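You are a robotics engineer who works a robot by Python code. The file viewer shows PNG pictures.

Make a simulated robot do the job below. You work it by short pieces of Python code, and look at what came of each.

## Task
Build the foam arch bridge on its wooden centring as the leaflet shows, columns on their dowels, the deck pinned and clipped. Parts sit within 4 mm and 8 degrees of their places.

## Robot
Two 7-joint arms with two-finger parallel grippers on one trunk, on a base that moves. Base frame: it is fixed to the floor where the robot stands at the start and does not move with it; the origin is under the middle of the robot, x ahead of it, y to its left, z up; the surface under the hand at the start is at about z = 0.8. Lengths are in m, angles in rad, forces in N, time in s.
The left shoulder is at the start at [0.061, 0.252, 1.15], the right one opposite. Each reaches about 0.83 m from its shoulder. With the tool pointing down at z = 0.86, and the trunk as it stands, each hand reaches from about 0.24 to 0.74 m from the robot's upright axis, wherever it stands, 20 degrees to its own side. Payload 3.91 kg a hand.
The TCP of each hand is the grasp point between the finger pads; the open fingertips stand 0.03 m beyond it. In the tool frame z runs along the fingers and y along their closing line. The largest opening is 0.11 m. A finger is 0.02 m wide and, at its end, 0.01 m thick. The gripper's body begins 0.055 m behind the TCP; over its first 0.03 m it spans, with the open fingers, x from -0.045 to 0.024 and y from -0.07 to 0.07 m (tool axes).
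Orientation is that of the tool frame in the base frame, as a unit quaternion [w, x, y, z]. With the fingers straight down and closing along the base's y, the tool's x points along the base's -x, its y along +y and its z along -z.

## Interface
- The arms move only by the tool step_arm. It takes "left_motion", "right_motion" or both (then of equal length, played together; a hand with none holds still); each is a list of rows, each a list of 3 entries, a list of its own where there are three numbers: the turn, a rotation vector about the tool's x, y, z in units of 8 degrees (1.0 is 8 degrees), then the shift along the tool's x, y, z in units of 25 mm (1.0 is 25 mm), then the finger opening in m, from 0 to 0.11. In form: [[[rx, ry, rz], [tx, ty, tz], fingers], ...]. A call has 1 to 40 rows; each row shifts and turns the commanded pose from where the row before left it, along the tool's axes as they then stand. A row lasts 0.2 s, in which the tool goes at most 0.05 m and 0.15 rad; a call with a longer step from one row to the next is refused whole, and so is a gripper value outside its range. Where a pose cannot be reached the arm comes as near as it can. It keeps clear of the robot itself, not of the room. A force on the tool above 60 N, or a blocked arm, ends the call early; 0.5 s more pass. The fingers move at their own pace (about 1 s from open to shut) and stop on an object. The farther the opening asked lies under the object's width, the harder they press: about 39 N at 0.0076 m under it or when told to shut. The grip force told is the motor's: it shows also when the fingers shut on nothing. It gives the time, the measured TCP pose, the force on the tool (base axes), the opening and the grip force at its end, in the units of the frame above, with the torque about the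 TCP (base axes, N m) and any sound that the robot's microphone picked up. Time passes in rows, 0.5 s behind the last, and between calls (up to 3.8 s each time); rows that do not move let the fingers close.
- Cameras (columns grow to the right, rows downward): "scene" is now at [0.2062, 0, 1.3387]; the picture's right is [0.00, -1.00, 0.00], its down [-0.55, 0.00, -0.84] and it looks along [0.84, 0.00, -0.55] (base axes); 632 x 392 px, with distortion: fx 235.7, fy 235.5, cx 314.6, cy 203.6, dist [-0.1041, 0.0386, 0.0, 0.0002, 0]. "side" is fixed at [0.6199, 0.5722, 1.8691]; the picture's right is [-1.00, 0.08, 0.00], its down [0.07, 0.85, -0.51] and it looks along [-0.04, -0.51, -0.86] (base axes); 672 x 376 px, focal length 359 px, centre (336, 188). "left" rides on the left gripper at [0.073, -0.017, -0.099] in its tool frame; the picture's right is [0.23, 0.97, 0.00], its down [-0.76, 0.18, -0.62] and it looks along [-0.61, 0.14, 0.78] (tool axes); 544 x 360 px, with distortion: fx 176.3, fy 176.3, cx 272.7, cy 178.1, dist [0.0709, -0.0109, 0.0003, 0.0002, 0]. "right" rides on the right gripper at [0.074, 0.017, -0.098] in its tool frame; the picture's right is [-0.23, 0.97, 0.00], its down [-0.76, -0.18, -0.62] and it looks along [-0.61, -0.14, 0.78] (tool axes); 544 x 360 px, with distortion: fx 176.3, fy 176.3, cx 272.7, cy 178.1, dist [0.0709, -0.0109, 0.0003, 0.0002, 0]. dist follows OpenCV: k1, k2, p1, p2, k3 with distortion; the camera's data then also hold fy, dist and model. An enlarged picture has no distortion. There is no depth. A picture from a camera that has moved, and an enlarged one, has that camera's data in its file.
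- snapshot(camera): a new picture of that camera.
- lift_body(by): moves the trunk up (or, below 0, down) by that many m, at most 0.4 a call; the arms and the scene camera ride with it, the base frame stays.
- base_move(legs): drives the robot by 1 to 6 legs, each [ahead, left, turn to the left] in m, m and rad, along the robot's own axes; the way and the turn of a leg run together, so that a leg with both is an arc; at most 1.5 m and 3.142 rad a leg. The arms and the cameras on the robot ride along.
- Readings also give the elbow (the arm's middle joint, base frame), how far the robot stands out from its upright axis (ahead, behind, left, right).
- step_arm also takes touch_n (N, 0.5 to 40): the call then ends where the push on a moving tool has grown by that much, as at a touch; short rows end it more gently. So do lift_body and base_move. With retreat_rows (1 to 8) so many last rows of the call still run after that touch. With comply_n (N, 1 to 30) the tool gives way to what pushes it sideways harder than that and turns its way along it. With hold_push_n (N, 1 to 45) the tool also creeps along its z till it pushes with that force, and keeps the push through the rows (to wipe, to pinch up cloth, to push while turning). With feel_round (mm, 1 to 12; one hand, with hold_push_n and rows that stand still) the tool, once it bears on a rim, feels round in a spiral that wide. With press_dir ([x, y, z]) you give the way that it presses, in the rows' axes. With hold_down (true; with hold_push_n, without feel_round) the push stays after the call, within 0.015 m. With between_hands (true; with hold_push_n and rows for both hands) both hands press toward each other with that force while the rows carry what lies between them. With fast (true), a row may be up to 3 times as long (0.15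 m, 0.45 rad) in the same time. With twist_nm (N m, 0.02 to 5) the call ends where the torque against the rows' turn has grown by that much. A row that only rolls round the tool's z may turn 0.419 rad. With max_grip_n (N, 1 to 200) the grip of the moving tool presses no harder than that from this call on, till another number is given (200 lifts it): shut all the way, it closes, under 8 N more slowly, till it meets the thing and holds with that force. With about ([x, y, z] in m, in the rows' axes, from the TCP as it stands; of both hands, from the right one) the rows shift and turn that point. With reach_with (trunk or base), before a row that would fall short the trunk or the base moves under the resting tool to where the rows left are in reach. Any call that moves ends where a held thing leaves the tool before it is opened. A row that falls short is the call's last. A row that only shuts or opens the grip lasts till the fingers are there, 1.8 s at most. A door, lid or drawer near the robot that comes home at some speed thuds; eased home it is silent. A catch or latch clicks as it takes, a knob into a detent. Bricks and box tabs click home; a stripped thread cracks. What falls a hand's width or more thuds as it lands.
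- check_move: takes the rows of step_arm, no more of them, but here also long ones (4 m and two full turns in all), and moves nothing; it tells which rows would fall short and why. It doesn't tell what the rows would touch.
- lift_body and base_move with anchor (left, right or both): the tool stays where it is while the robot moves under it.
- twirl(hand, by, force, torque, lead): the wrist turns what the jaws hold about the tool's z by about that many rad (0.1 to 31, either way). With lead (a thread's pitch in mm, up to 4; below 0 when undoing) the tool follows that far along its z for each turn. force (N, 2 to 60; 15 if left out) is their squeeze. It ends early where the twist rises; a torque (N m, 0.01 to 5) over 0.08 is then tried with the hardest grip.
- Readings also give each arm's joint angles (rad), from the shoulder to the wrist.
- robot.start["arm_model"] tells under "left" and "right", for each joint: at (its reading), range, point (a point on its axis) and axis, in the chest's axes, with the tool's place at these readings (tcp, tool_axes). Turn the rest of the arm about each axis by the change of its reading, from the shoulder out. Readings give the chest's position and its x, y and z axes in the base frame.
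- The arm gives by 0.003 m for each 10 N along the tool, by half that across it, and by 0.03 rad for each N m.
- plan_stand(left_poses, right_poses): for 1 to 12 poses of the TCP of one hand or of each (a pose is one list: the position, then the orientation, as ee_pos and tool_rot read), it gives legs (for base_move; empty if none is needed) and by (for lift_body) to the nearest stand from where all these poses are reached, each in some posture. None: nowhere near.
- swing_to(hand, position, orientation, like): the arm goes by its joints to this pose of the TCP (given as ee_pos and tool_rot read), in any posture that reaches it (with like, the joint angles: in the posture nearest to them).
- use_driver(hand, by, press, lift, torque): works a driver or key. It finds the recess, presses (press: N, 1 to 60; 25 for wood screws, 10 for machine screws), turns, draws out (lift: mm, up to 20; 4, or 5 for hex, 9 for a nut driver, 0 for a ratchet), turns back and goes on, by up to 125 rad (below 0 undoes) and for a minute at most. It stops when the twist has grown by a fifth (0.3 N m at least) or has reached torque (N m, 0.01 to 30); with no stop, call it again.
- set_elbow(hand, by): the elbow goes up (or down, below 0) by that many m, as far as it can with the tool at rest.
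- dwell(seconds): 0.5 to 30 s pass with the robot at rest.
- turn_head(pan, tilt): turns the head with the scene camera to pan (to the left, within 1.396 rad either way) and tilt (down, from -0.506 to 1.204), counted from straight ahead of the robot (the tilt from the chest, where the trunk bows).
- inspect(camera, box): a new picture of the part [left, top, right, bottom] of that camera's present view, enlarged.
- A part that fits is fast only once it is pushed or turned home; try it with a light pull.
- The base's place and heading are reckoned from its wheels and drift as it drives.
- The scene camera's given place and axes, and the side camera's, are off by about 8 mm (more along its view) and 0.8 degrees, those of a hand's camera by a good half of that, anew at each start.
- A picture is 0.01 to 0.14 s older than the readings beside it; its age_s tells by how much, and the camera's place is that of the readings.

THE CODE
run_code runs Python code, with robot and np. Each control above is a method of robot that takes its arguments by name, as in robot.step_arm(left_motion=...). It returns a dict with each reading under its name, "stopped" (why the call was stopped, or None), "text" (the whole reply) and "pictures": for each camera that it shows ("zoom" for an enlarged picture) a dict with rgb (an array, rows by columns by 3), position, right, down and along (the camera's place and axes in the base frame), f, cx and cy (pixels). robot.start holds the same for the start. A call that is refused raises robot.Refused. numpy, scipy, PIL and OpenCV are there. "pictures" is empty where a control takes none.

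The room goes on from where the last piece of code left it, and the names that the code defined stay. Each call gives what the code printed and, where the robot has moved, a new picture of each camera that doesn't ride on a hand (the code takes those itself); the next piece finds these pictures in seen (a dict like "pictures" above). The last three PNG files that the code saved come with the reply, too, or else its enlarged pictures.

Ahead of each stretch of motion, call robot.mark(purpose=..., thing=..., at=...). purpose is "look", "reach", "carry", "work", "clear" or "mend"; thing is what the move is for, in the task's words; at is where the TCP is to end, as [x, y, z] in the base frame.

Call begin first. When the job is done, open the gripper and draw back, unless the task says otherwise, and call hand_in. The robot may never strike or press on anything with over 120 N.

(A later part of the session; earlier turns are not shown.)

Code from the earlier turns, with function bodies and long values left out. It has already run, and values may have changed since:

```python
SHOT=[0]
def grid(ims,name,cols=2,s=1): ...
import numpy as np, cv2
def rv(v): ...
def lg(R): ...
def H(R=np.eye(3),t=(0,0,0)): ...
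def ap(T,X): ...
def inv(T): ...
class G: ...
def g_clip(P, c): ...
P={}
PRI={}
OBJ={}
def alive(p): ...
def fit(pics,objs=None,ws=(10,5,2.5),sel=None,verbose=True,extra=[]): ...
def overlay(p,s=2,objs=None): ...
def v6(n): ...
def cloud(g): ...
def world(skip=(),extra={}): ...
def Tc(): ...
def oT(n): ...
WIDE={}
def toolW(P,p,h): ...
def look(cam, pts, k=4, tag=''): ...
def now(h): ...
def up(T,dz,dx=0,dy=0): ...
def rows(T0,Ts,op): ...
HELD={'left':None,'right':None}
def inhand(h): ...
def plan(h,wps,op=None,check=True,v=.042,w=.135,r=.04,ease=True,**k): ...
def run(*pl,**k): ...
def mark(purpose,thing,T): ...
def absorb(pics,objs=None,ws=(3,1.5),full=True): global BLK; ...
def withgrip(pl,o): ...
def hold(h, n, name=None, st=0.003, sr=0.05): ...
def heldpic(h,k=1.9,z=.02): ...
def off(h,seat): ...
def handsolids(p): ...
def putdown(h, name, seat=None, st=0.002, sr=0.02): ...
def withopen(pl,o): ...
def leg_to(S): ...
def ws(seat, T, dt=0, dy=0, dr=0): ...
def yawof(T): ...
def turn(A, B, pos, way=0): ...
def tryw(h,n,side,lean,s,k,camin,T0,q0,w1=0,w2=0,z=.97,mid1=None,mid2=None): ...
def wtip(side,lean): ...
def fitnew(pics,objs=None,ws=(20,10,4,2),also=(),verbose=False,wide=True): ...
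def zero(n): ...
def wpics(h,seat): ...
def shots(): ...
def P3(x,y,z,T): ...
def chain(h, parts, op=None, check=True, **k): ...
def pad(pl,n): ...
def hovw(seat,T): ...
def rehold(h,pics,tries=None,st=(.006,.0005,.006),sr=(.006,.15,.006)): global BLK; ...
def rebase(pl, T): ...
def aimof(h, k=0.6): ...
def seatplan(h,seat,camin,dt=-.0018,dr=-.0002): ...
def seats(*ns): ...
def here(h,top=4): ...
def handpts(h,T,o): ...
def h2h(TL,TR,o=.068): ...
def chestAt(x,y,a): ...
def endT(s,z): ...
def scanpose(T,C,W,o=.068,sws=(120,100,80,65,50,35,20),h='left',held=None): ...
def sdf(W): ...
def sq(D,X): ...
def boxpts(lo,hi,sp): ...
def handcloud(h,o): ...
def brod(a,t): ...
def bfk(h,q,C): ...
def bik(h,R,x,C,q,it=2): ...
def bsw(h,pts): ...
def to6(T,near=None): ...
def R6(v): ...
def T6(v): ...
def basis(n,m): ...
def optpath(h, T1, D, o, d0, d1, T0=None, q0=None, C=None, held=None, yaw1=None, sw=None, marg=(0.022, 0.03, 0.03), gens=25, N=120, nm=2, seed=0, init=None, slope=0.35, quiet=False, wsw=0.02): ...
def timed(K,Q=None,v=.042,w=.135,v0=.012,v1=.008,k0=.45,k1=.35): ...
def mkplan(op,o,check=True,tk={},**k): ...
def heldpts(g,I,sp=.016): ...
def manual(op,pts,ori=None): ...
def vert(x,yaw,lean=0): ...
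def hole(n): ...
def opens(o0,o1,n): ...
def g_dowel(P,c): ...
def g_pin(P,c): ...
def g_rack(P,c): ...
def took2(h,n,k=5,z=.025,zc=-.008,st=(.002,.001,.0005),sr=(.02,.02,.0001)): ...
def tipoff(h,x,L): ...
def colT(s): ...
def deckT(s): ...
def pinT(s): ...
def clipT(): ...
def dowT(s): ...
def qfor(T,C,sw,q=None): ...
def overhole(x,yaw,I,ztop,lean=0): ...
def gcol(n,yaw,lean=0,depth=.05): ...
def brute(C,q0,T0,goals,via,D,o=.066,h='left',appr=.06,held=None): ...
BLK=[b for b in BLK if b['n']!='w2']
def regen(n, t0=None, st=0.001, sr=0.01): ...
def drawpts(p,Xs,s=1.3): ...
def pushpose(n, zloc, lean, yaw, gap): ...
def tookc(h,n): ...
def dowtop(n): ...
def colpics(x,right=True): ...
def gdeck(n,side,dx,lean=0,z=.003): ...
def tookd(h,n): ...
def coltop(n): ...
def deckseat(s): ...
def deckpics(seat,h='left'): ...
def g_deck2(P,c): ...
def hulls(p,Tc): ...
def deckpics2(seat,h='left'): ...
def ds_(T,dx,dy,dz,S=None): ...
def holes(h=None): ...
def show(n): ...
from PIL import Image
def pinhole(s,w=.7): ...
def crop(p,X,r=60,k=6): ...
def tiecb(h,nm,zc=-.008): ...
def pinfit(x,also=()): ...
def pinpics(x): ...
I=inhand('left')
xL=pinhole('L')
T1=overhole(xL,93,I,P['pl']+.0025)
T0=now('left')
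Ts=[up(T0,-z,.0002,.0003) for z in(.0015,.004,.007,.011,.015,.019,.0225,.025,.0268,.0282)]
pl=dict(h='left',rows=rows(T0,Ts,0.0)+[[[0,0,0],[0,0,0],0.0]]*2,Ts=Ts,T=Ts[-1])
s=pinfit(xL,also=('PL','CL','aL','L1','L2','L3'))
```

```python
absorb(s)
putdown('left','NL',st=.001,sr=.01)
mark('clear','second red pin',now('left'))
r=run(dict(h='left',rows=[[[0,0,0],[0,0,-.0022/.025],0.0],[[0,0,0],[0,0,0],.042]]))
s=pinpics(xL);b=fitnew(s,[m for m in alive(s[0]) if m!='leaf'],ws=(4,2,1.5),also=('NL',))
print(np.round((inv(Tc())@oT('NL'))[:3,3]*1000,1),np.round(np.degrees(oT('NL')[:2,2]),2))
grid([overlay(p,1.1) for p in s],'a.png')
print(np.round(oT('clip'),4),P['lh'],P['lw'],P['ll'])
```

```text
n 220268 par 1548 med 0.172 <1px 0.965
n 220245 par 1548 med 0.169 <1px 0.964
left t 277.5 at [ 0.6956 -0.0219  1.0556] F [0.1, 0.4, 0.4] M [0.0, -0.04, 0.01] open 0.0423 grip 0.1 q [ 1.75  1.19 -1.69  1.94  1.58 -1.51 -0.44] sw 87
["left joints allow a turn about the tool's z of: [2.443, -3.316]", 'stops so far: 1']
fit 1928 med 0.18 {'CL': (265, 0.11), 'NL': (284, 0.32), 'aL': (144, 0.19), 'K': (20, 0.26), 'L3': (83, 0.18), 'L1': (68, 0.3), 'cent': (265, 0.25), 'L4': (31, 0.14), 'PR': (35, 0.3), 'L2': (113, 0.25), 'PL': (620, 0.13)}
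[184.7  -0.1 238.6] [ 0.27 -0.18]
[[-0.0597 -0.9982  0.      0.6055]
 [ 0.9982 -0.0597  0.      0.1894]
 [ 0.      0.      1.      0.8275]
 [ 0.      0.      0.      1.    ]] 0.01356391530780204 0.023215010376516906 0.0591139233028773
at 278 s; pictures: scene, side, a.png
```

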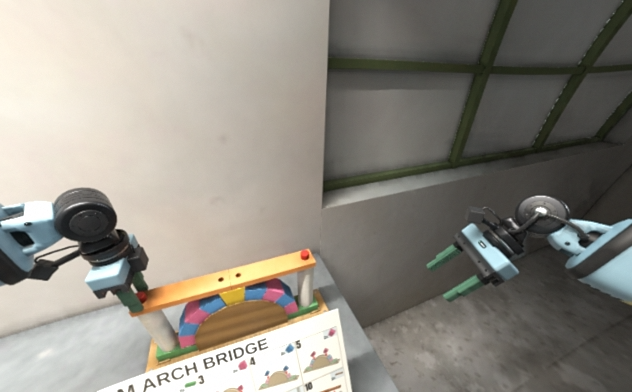

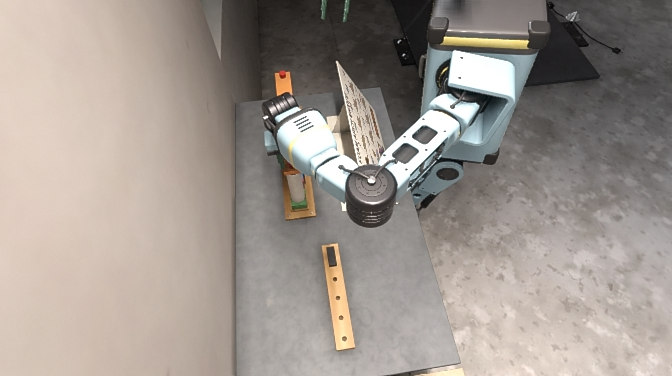

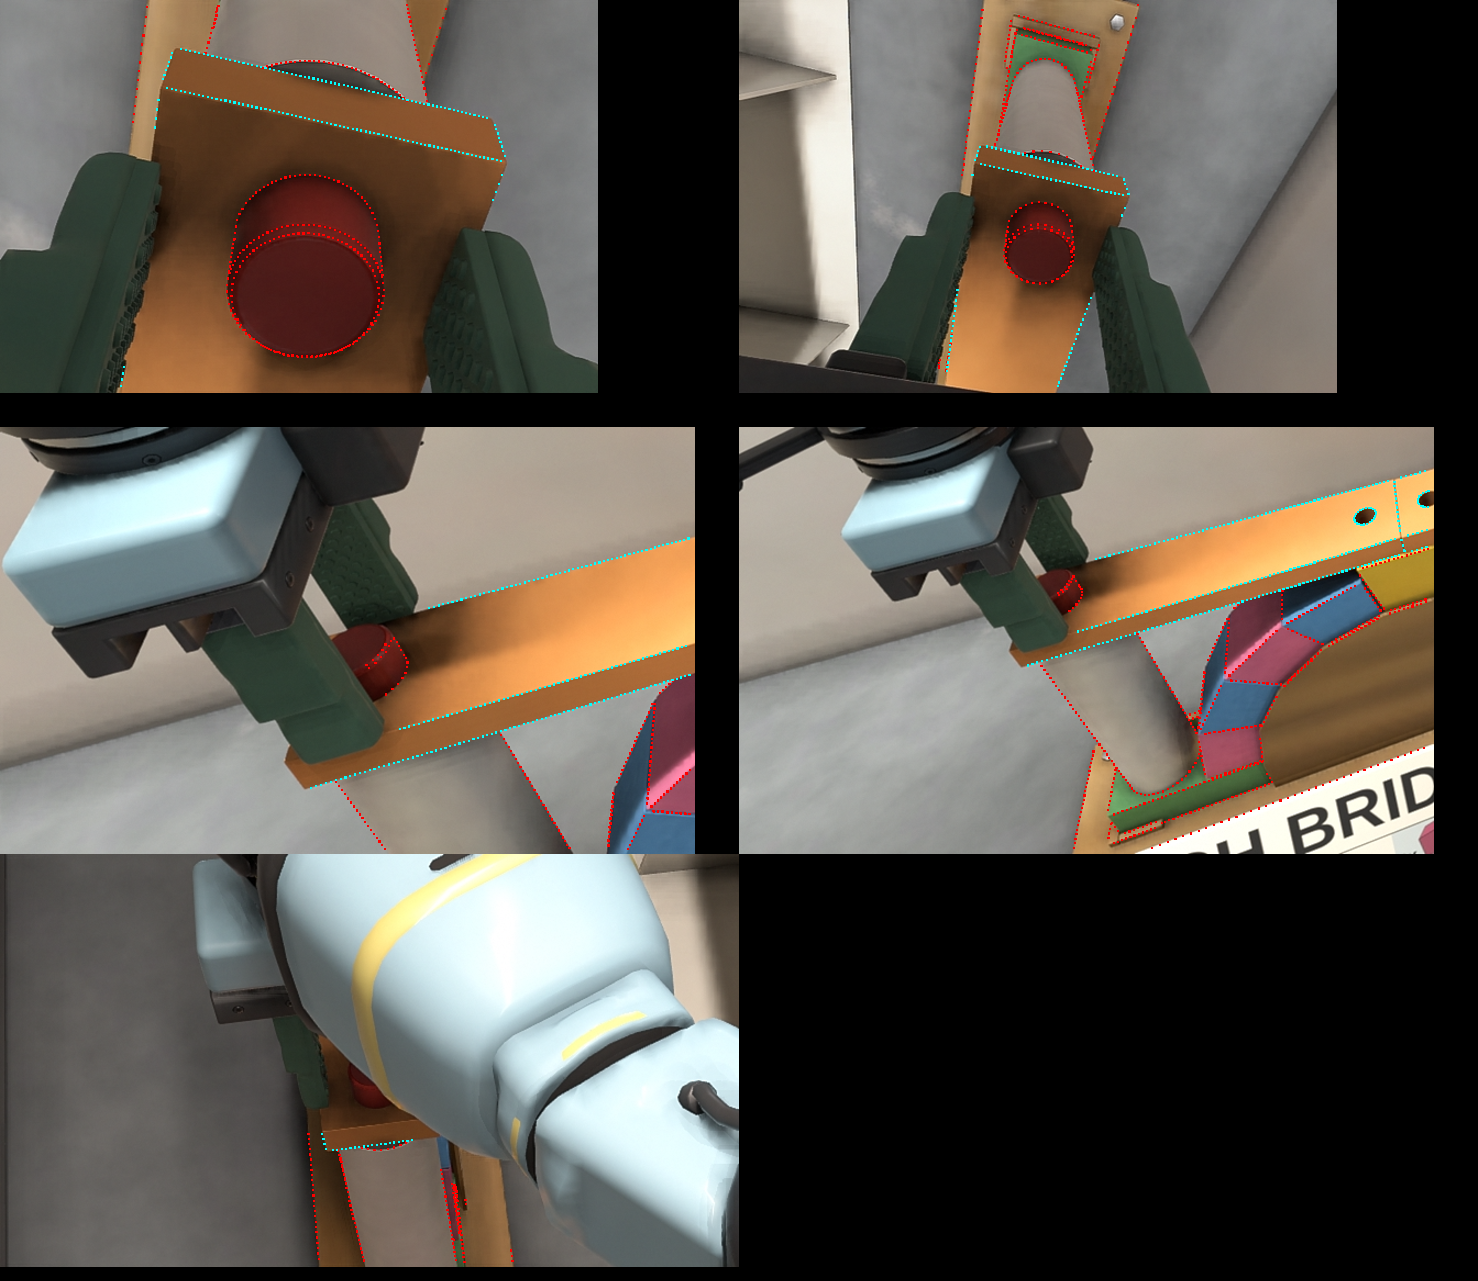

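```python
absorb(s);P['lx']=.020
yc=np.degrees(np.arctan2(oT('clip')[1,0],oT('clip')[0,0]))
Tg=vert(oT('clip')[:3,3]+[0,0,.002],yc);Tpre=up(Tg,.005)
D=sdf(world())
op=optpath('left',Tpre,D,.042,[0,0,.03],[0,0,.035],marg=(.04,.05,.05),slope=.35,nm=2,gens=30)
pl=mkplan(op,.042,held=None,tk=dict(v1=.005,k1=.28))
print(np.round([T[:3,3] for T in pl['Ts']],3))
```

```text
n 222247 par 1566 med 0.172 <1px 0.965
n 222224 par 1566 med 0.169 <1px 0.964
cost 10.7 {'pen': 0.0, 'rows': 9.29, 'len': 0.37, 'turn': 0.01, 'sw': 62.35, 'mg': 0.43, 'arm': 106.38, 'armend': 116.52, 'body': 66.9} q [ 1.47  1.63 -2.03  1.89  1.33 -0.92 -0.83]
left 15 rows; ik err 0.0000, limit margin 0.43 (J6 row 1), max dq 0.10, swivel [87, 88, 85, 79, 72, 67, 64, 62] 62 q [ 1.47  1.63 -2.03  1.89  1.33 -0.92 -0.83]
    tip/rack 7@14, tip/PL 8@0, tip/NL 9@0, tip/clip 9@13, tip/CL 23@0, tip/table 33@14
    every row is in reach
[[ 0.696 -0.021  1.07 ]
 [ 0.695 -0.016  1.089]
 [ 0.688  0.016  1.077]
 [ 0.678  0.049  1.056]
 [ 0.665  0.078  1.03 ]
 [ 0.651  0.105  1.003]
 [ 0.637  0.131  0.975]
 [ 0.625  0.154  0.95 ]
 [ 0.615  0.171  0.93 ]
 [ 0.609  0.183  0.914]
 [ 0.605  0.189  0.899]
 [ 0.605  0.189  0.887]
 [ 0.605  0.189  0.877]
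 [ 0.605  0.189  0.87 ]
 [ 0.605  0.189  0.864]]
at 278 s; pictures: scene, side
```

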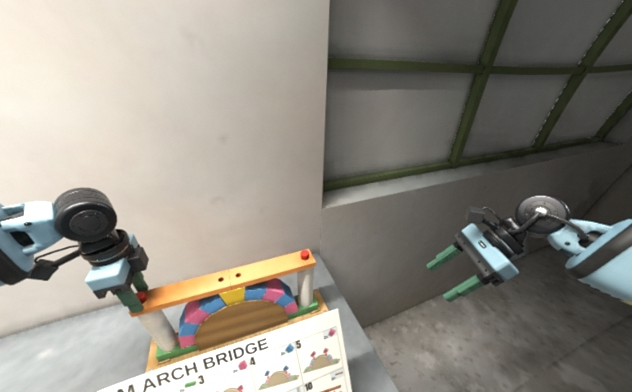

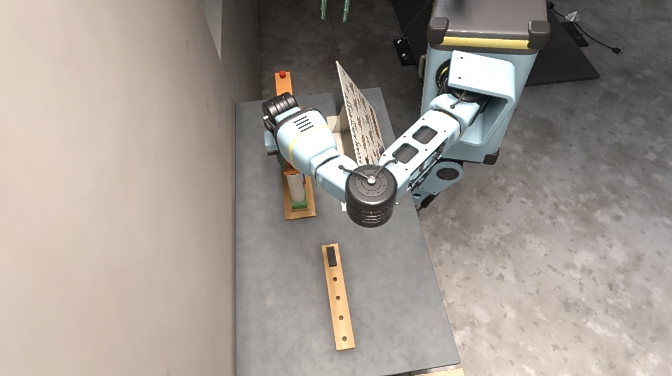

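```python
mark('reach','black clip',Tg)
r=run(pl)
s=look('left',[oT('clip')[:3,3]+[0,.012,.008],oT('clip')[:3,3]+[0,.04,0]],[3.5,2])+look('side',['clip'],5)
b=fitnew(s,None,ws=(8,4,1.5))
d=inv(now('left'))@oT('clip');print('clip origin in tool',np.round(d[:3,3]*1000,1),np.round(d[:3,:3],4))
s2=look('scene',[ap(Tc(),[x,0,.2]) for x in(.15,0,-.15)],[4.5,5,5])+look('side',[ap(Tc(),[x,0,.2]) for x in(.14,-.12)],[6,6])
b=fitnew(s2,None,ws=(4,2,1.5))
grid([overlay(p,1.1) for p in s[:2]+s2[:2]+s2[3:]],'a.png')
Image.fromarray(s[0]['rgb']).resize((1360,895),Image.LANCZOS).save('b.png')
```

```text
left t 281.5 at [0.6042 0.1877 0.864 ] F [-0.1, 0.1, 0.4] M [0.01, 0.01, 0.0] open 0.0423 grip 0.1 q [ 1.4   1.63 -1.96  1.89  1.34 -0.92 -0.83] sw 62
["left joints allow a turn about the tool's z of: [2.094, -3.84]", 'stops so far: 1']
   off aim (tool mm, deg) [-1.6 -1.4  0.5] [ 0.25  0.   -0.14]
fit 474 med 0.46 {'clip': (306, 0.54), 'rack': (139, 0.46), 'cent': (29, 0.14)}
clip origin in tool [ 1.1  0.5 36.8] [[ 1.      0.0025 -0.0007]
 [ 0.0025 -1.     -0.0043]
 [-0.0007  0.0043 -1.    ]]
fit 4217 med 0.19 {'CL': (112, 0.12), 'NL': (167, 0.24), 'R4': (123, 0.34), 'CR': (81, 0.12), 'L2': (147, 0.33), 'aL': (29, 0.15), 'PL': (860, 0.15), 'L3': (153, 0.18), 'leaf': (35, 1.31), 'NR': (162, 0.26), 'L1': (78, 0.27), 'cent': (848, 0.26), 'aR': (57, 0.15), 'L4': (128, 0.14), 'PR': (748, 0.1), 'K': (135, 0.29), 'R1': (105, 0.12), 'R3': (139, 0.31), 'R2': (110, 0.16)}
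at 282 s; pictures: scene, side, a.png, b.png
```

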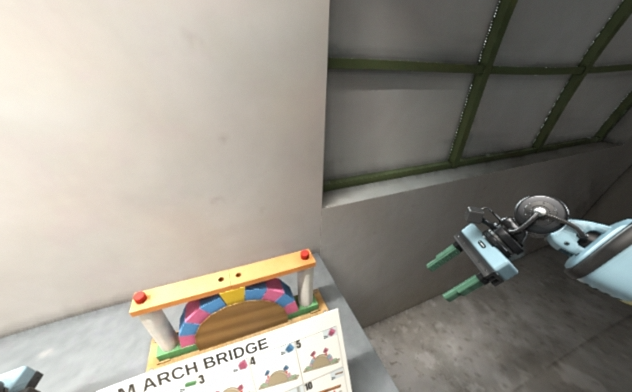

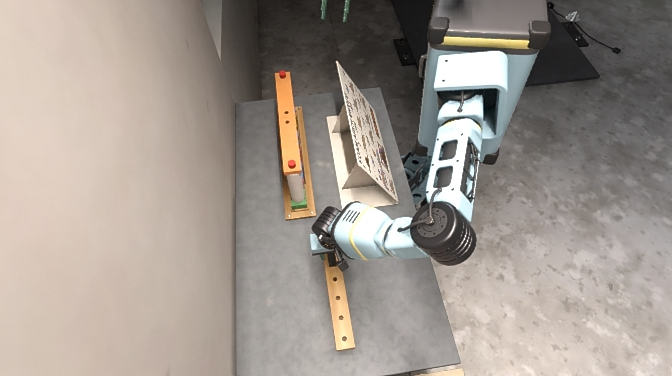

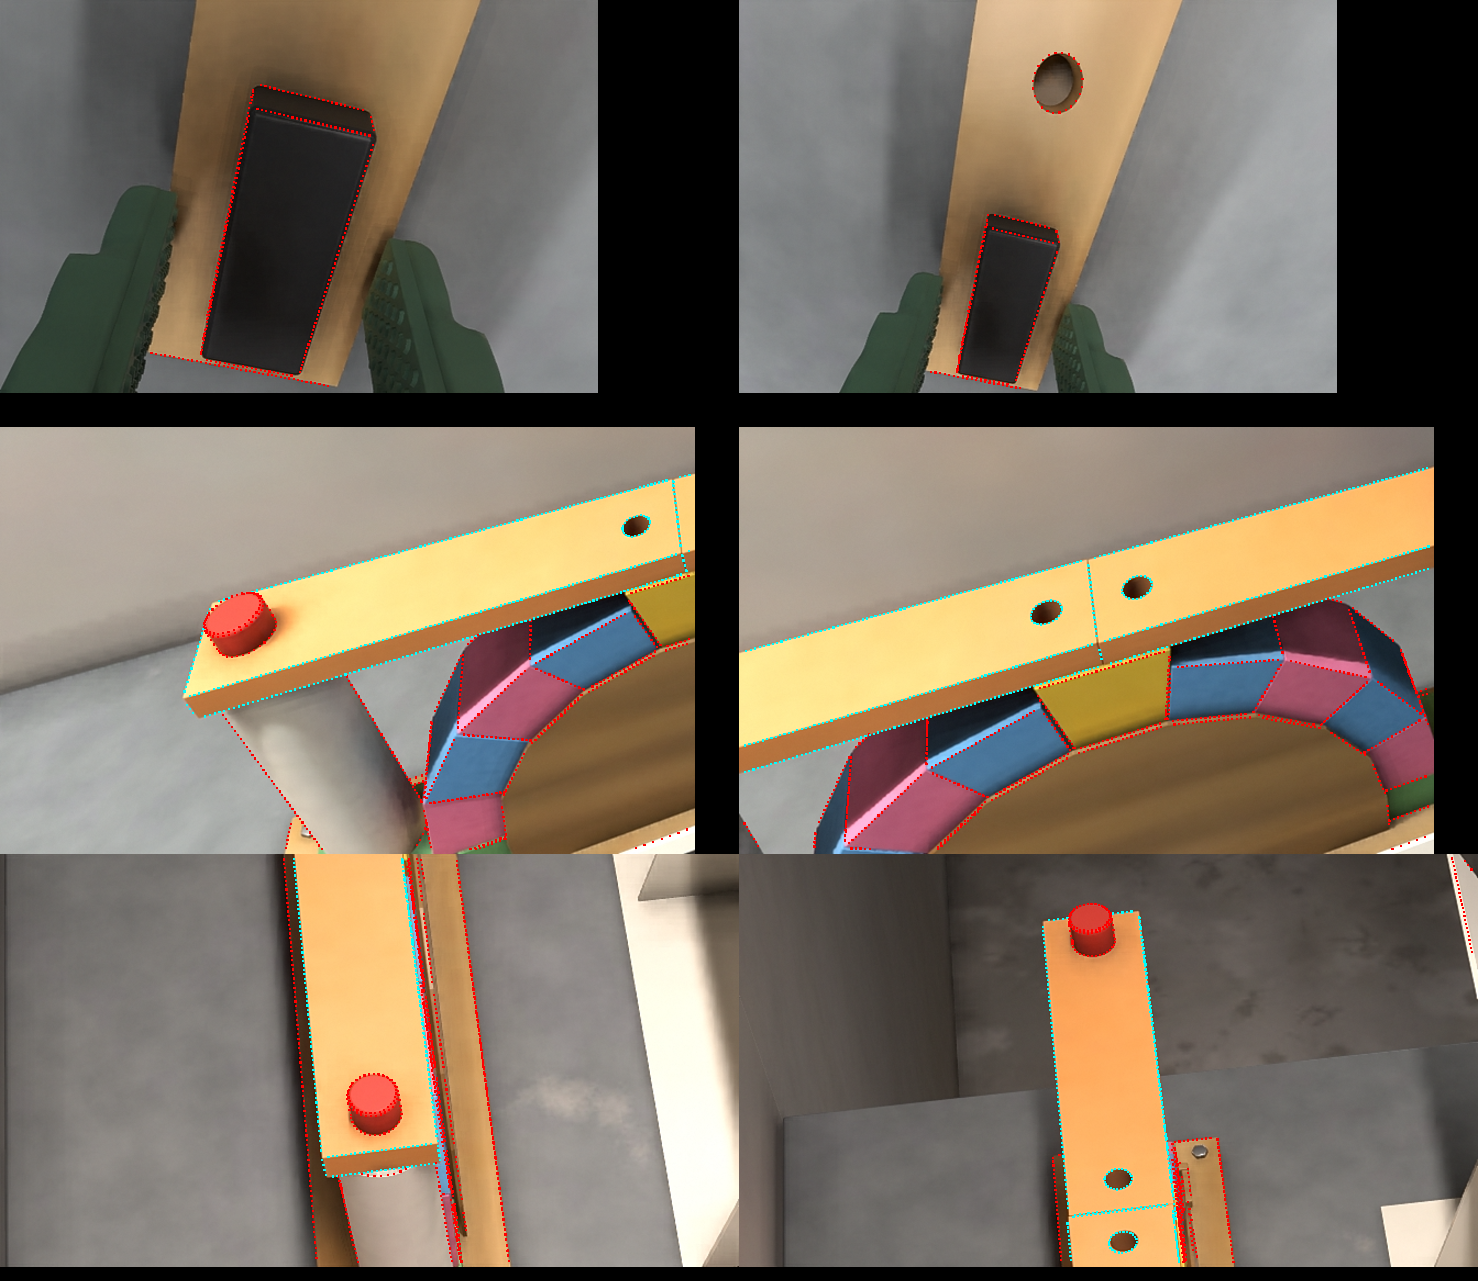

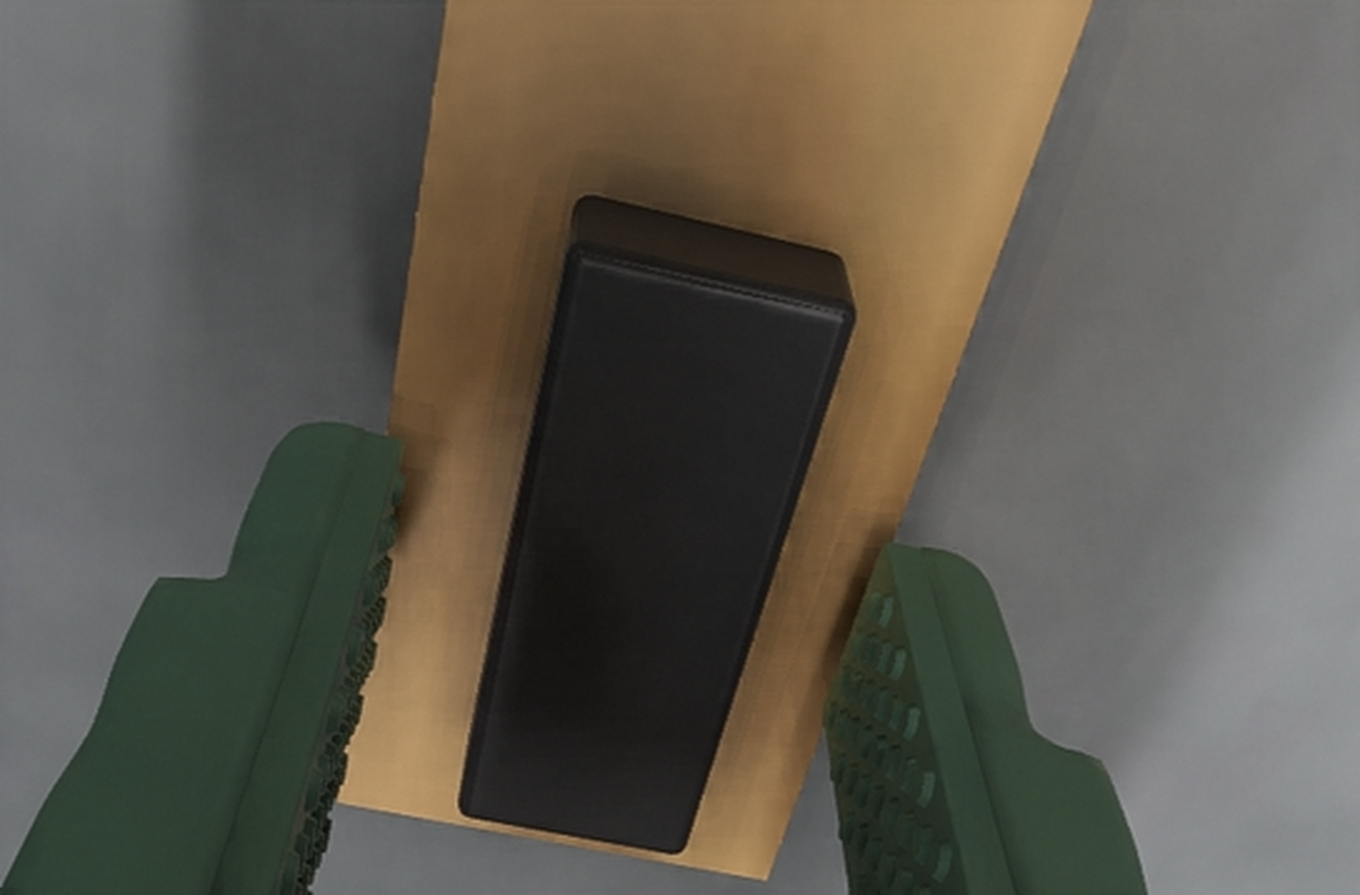

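```python
absorb(s+s2);hh=holes()
T0=now('left');Ts=[T0@H(t=[.0003,0,.003]),T0@H(t=[.0004,0,.0046])]
pl=dict(h='left',rows=rows(T0,Ts,[.036,.032]),Ts=Ts,T=Ts[-1])
mark('reach','black clip',Ts[-1])
r=run(withgrip(pl,0.0))
s=[heldpic('left',3.5,.03),heldpic('left',2,.03)]+look('left',[oT('clip')[:3,3]+[0,.06,0]],2)
fitnew(s,['rack'],ws=(8,4,2))
nm=hold('left','clip',st=(.001,.001,.0005),sr=(.02,.02,.02));p=WIDE[SHOT[0]]['left']
def tieclip(h,nm):
    p=WIDE[SHOT[0]][h]
    def f(P):
        T=inv(toolW(P,p,h))@OBJ[nm]['T'](P,p);return np.r_[ap(T,[0,0,.007])[1]/.0003,T[1,2]/.008,T[1,0]/.008]
    return dict(f=f,X=None,p=dict(id=-1),n=nm)
cb=tieclip('left',nm);BLK.append(cb)
fit(s,[nm],ws=(8,4,2),sel=lambda k:k.startswith(nm+'.'),extra=[cb]);I=inhand('left')
print(np.round(v6(nm)*1000,1),np.round(I[:3,3]*1000,2));print(np.round(I[:3,:3],4))
grid([overlay(p,1.2) for p in s],'a.png')
```

```text
n 226941 par 1578 med 0.172 <1px 0.965
n 226914 par 1578 med 0.17 <1px 0.964
{'inL': [19.1, -1.2, 222.3], 'outL': [184.2, -0.3, 222.5], 'inR': [-20.2, -0.8, 222.5], 'outR': [-185.3, -1.4, 222.5], 'colL': [184.7, -0.0, 207.1], 'colR': [-185.5, -1.5, 206.8]}
left t 282.6 at [0.6048 0.1888 0.8611] F [-0.4, 0.0, -0.5] M [0.0, -0.02, 0.0] open 0.0228 grip 39.4 q [ 1.39  1.62 -1.97  1.88  1.34 -0.91 -0.83] sw 62
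["left joints allow a turn about the tool's z of: [2.094, -3.84]", 'stops so far: 1']
   off aim (tool mm, deg) [ 0.3 -0.3 -1.5] [ 0.04 -0.05  0.04]
fit 62 med 0.27 {'rack': (62, 0.27)}
n 351 par 6 med 0.599 <1px 0.712
n 340 par 6 med 0.299 <1px 0.844
n 316 par 6 med 0.224 <1px 0.953
[ 0.2  0.6  1.  -0.9 -3.9  6.4] [ 0.54 -0.   33.02]
[[ 1.     -0.0051 -0.0055]
 [-0.0051 -1.     -0.0059]
 [-0.0054  0.0059 -1.    ]]
at 283 s; pictures: scene, side, a.png
```

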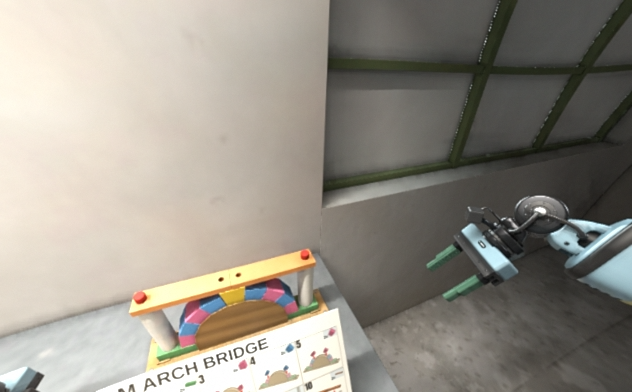

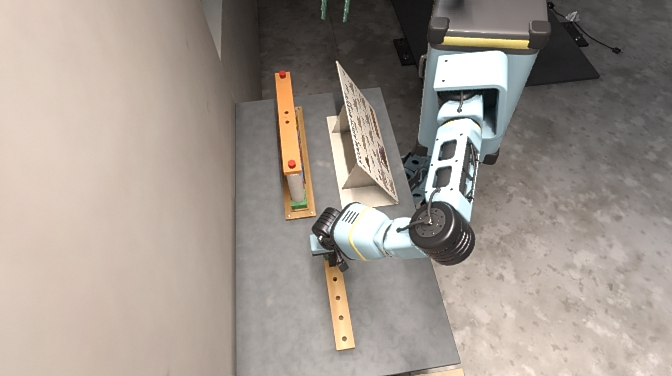

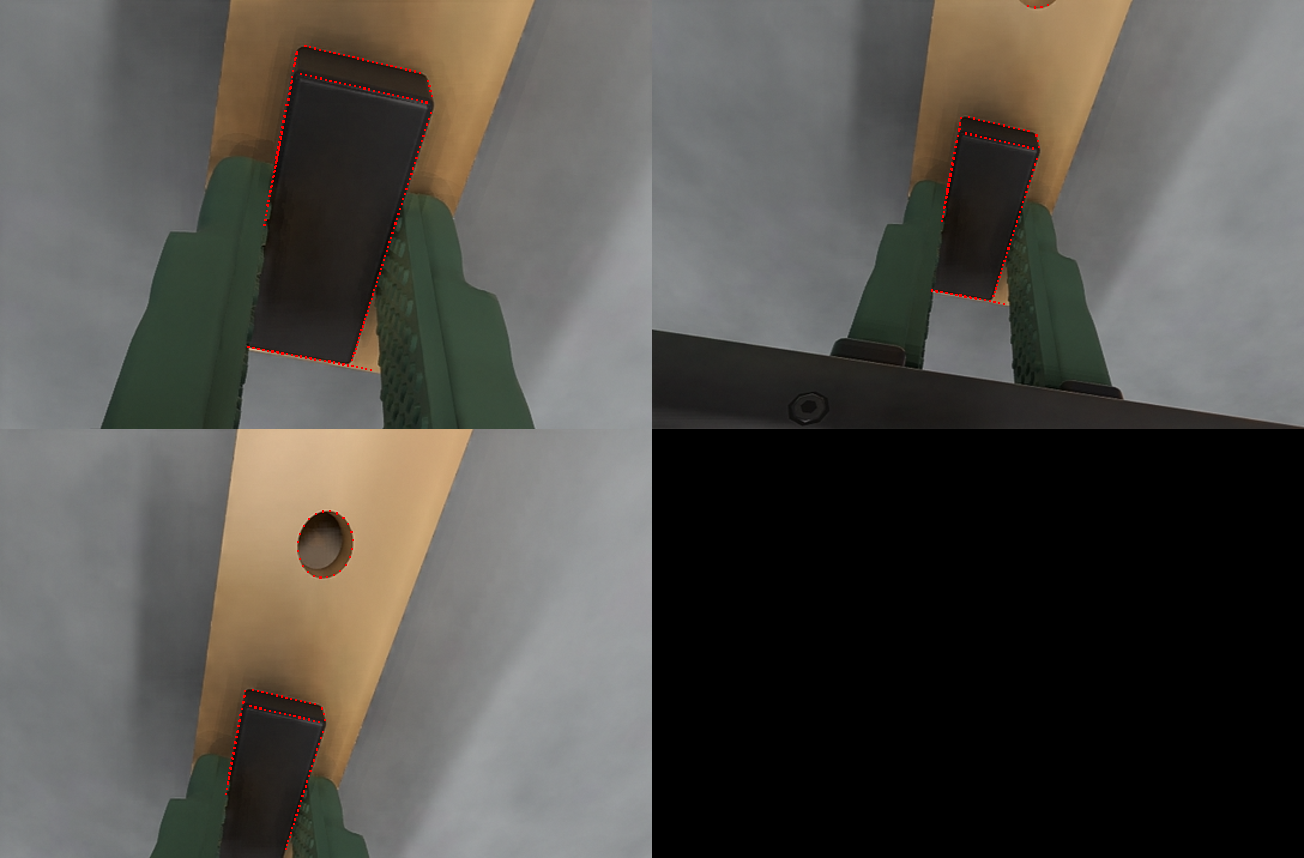

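```python
def clipseat():
    hh=holes();a,b=hh['inL'],hh['inR'];m=(a+b)/2;th=np.arctan2(a[1]-b[1],a[0]-b[0])
    return Tc()@H(rv(np.array([0,0,th])),m)
sC=clipseat();I=inhand('left');I0=I.copy();I0[:3,:3]=np.diag([1,-1,-1.])
Th=up(sC@inv(I0),.034)
P['lpl']=.024
try: cloud.cache_clear()
except Exception as e: print(e)
D=sdf(world(skip=('clip',)))
hp=heldpts(g_clip,I,sp=.008);hp=np.r_[hp,ap(I,[[x,y,-.024] for x in(-.026,-.014,.014,.026) for y in(-.006,.006)])]
op=optpath('left',Th,D,.024,[0,0,.05],[0,0,.014],held=hp,marg=(.04,.055,.05),slope=.3,gens=30,nm=3)
pl=mkplan(op,0.0,tk=dict(v=.042,v0=.007,k0=.35,v1=.006,k1=.3))
print(np.round([T[:3,3] for T in pl['Ts']],3));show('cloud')
```

```text
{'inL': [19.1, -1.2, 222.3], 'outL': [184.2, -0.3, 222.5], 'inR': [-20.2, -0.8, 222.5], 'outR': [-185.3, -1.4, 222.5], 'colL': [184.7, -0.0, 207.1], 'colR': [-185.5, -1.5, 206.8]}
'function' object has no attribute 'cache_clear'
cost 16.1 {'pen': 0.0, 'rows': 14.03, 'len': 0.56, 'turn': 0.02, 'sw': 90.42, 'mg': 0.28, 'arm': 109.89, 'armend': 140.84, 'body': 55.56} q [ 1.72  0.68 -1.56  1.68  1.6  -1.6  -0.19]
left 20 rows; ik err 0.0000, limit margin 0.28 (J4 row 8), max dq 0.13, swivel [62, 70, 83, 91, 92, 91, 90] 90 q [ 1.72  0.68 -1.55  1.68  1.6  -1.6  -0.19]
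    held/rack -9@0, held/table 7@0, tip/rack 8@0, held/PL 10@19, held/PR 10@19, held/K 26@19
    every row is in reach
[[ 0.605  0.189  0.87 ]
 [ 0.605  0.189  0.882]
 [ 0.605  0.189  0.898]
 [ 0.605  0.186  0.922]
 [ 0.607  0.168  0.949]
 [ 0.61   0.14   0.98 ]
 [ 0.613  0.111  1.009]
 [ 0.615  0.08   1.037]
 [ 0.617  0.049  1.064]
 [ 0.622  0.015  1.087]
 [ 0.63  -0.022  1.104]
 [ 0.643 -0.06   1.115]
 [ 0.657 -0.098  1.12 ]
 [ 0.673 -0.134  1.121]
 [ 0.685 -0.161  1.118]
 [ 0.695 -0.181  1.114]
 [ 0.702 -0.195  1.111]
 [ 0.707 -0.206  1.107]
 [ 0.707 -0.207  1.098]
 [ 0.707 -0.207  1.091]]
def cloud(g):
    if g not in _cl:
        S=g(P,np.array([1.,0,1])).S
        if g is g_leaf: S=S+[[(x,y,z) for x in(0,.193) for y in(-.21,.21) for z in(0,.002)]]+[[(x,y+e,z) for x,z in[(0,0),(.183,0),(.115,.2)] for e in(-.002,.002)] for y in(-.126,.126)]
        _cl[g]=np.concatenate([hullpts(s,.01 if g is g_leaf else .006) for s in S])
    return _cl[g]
at 283 s; pictures: scene, side
```

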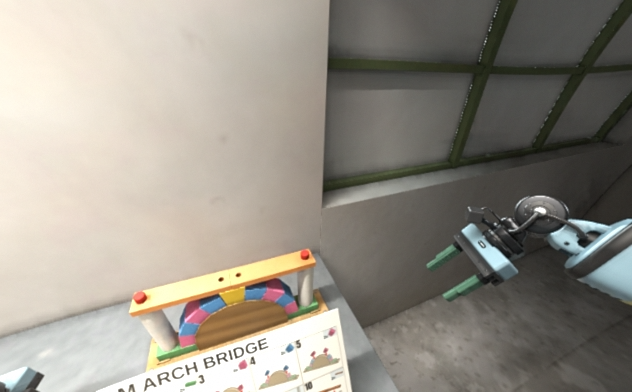

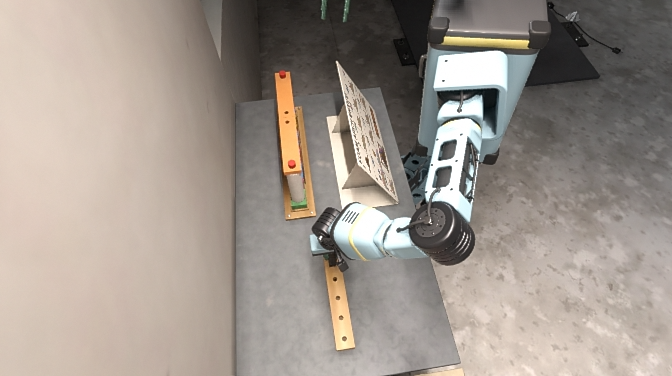

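```python
mark('carry','black clip',sC@inv(I0))
r=run(pl)
def clippics():
    x=sC[:3,3]
    return [heldpic('left',4,.045),heldpic('left',2,.06)]+look('scene',[x+[0,0,.02],x+[0,0,-.04]],[6,3.5])+look('side',[x+[0,0,.02]],6)
P['lpl']=.015
s=clippics()
grid([overlay(p,1.1) for p in s],'a.png')
Image.fromarray(s[2]['rgb']).resize((1264,778),Image.LANCZOS).save('b.png')
```

```text
left t 287.7 at [ 0.7062 -0.2076  1.0894] F [-0.9, 1.6, -0.4] M [-0.01, 0.0, 0.02] open 0.023 grip 39.3 q [ 1.78  0.67 -1.64  1.68  1.64 -1.55 -0.18] sw 86
["left joints allow a turn about the tool's z of: [2.793, -3.142]", 'stops so far: 1']
   off aim (tool mm, deg) [-0.8 -1.   1.9] [-0.08  0.06 -0.17]
at 288 s; pictures: scene, side, a.png, b.png
```

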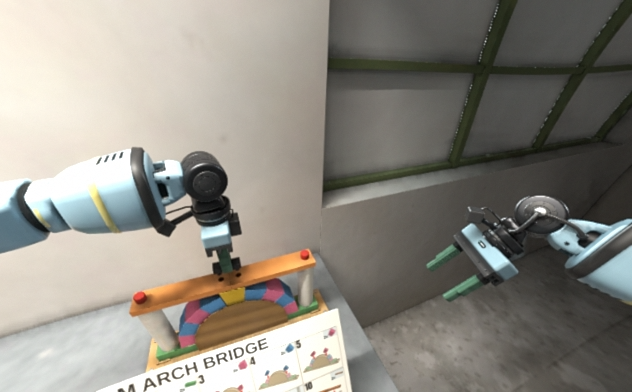

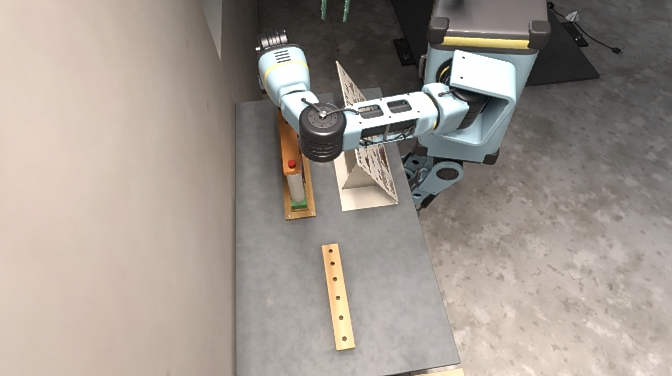

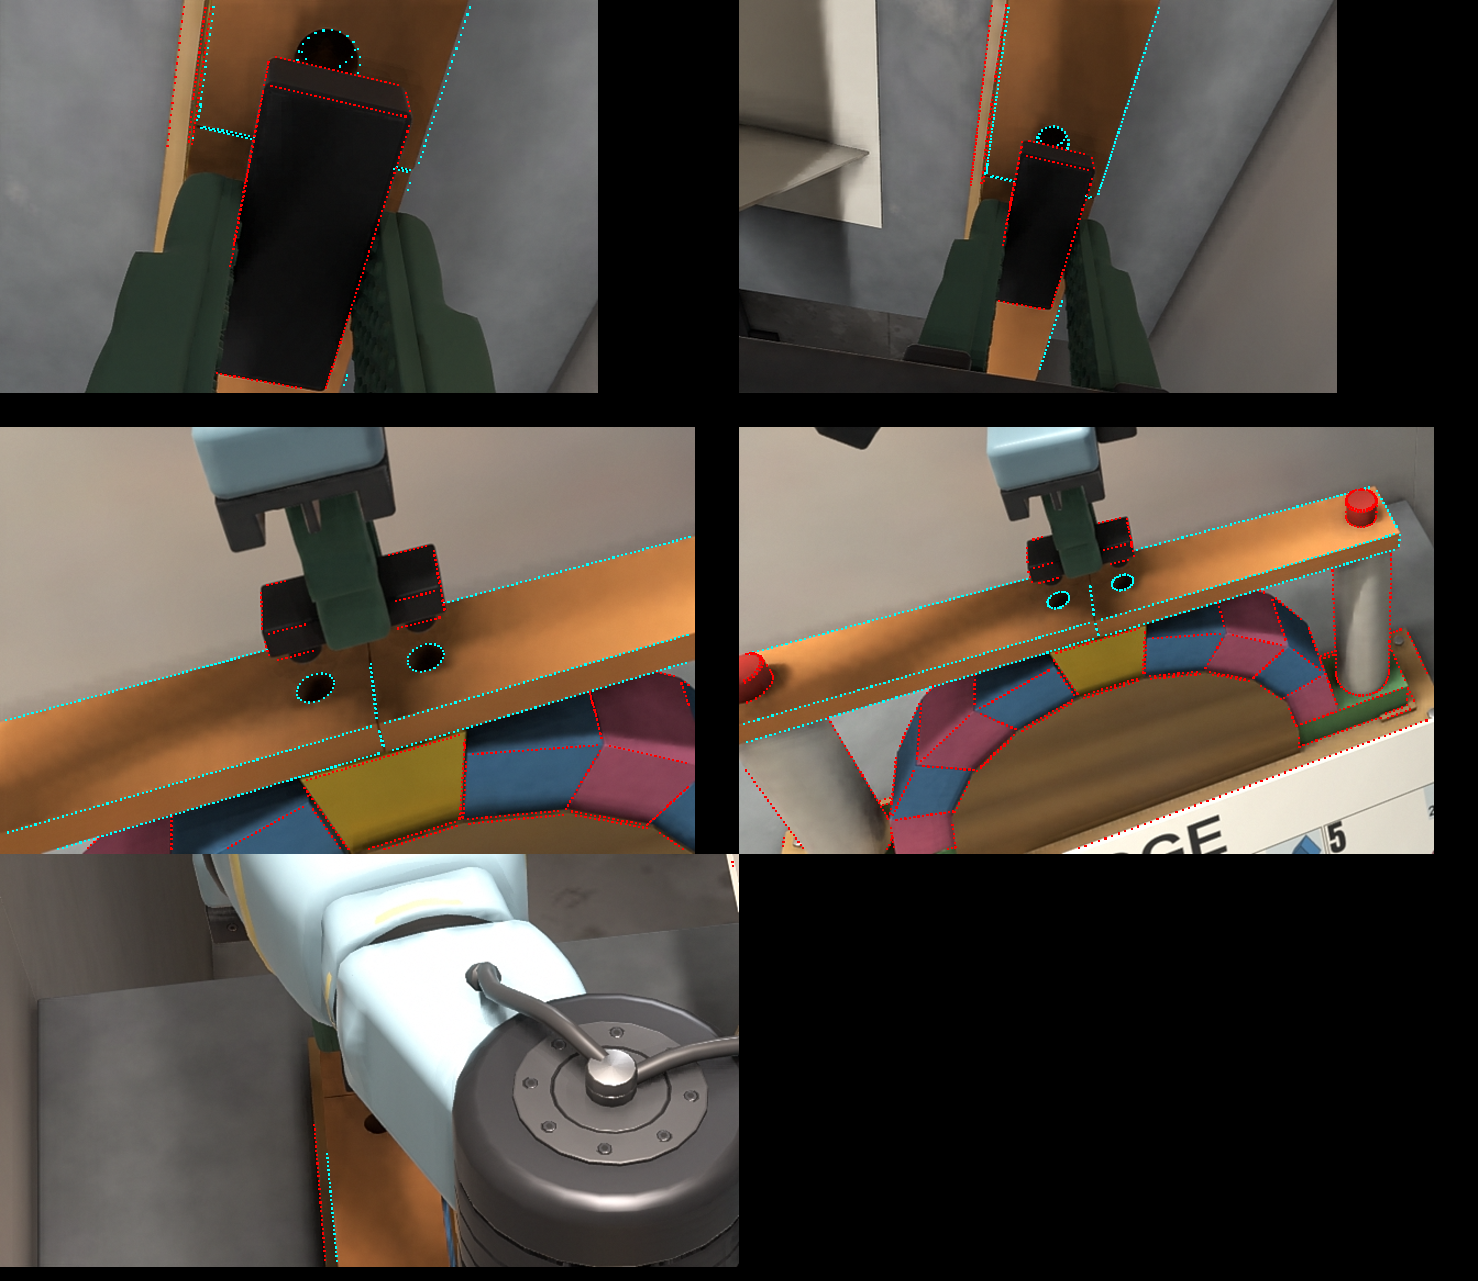

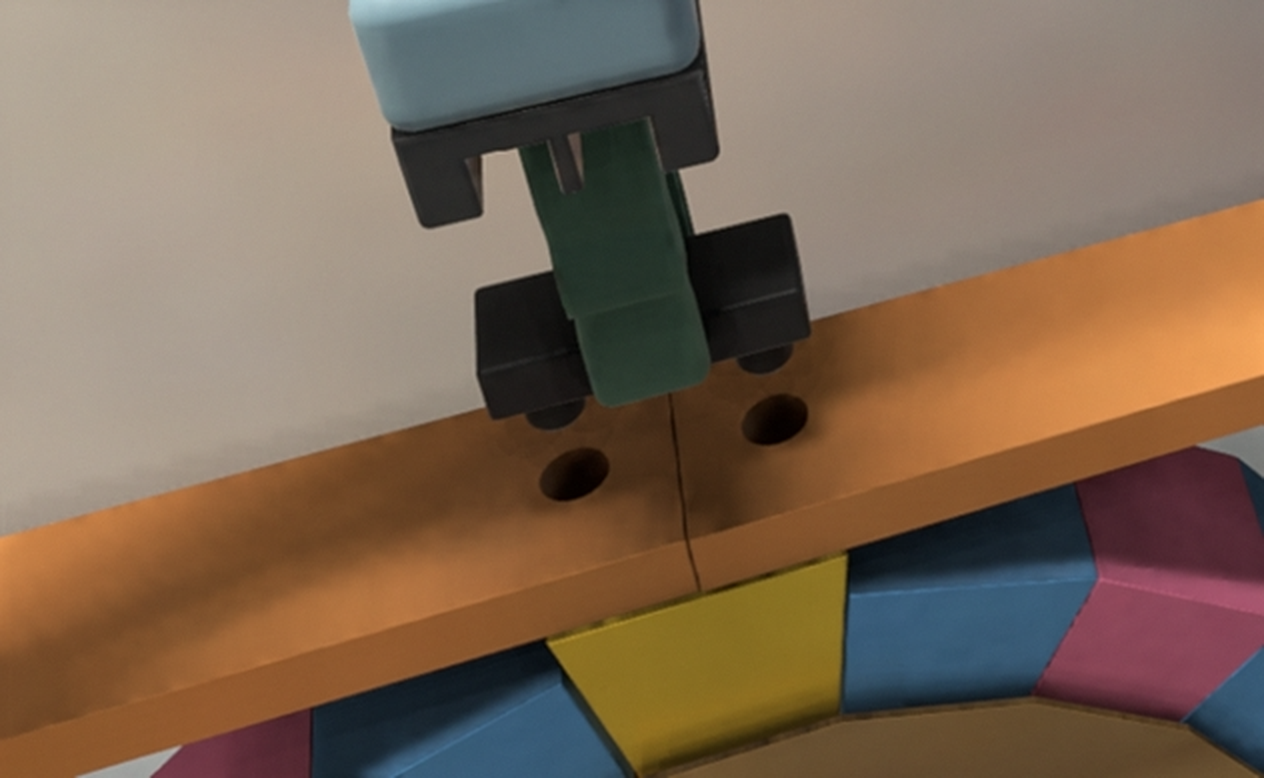

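```python
def g_clip2(P,c):
    g=G();g.box(-P['ll']/2,P['ll']/2,-P['lw']/2,P['lw']/2,0,P['lh'])
    for s in(-1,1): g.cyl(s*P['lx'],0,-P['lpl'],0,P['lpr'],c,top=False,bottom=True,m0=.001,n=32)
    return g
nm=HELD['left'];OBJ[nm]['g']=g_clip2
P['lpl']=.012;PRI['lpl']=(.012,.004);P['lpr']=.0058;PRI['lpr']=(.0058,.0004);PRI['lx']=(.020,.001)
sh='sh%d'%SHOT[0]
bg=[m for m in alive(s[0]) if not OBJ[m].get('held') and m!='leaf']
b=fitnew(s,bg,ws=(8,4,2,1.5))
b=fit(s,bg+[nm],ws=(6,4,2.5,1.5),sel=lambda k:k.startswith((nm+'.',sh+'left',sh+'scene')) or k in('lpl','lpr','lx'),extra=[tieclip('left',nm)])
print({k:round(P[k]*1000,2) for k in('lpl','lpr','lx')},'I',np.round(inhand('left')[:3,3]*1000,2),'shot',np.round(v6(sh+'left')*1000,1));print(np.round(inhand('left')[:3,:3],4))
def pegs():
    T=inv(Tc())@OBJ[HELD['left']]['T'](P,WIDE[SHOT[0]]['left']);hh=holes()
    for k,sg in(('inL',1),('inR',-1)): print(k,'peg tip - hole (centring frame, mm)',np.round((ap(T,[sg*P['lx'],0,-P['lpl']])-hh[k])*1000,2))
    return off('left',sC)
d=pegs()
grid([overlay(p,1.1) for p in s[:4]],'a.png')
```

```text
fit 2316 med 0.24 {'CL': (46, 0.23), 'NL': (40, 0.26), 'R4': (85, 0.35), 'aL': (4, 0.08), 'K': (122, 0.68), 'aR': (48, 0.16), 'L3': (54, 0.27), 'R1': (38, 0.2), 'CR': (61, 0.19), 'L1': (26, 0.07), 'NR': (79, 0.25), 'cent': (368, 0.38), 'R3': (91, 0.34), 'PR': (425, 0.14), 'L2': (56, 0.28), 'L4': (63, 0.31), 'R2': (49, 0.1), 'PL': (661, 0.24)}
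n 2763 par 21 med 0.309 <1px 0.837
n 2757 par 21 med 0.29 <1px 0.875
n 2760 par 21 med 0.259 <1px 0.904
n 2727 par 21 med 0.232 <1px 0.946
{'lpl': np.float64(12.1), 'lpr': np.float64(5.58), 'lx': np.float64(20.09)} I [ 0.48  0.02 33.  ] shot [-0.   0.8 -0.2  1.4  0.3 -0.3]
[[ 1.     -0.0048 -0.0055]
 [-0.0048 -1.     -0.0078]
 [-0.0054  0.0078 -1.    ]]
{'inL': [19.1, -1.2, 222.3], 'outL': [184.2, -0.3, 222.5], 'inR': [-20.2, -0.8, 222.5], 'outR': [-185.3, -1.4, 222.5], 'colL': [184.7, -0.0, 207.1], 'colR': [-185.5, -1.5, 206.8]}
inL peg tip - hole (centring frame, mm) [-0.28  0.28 20.43]
inR peg tip - hole (centring frame, mm) [-1.13 -0.04 19.93]
part vs seat: mm [-0.79  0.21 32.28] deg [-0.44 -0.39  0.47]
at 288 s; pictures: a.png
```

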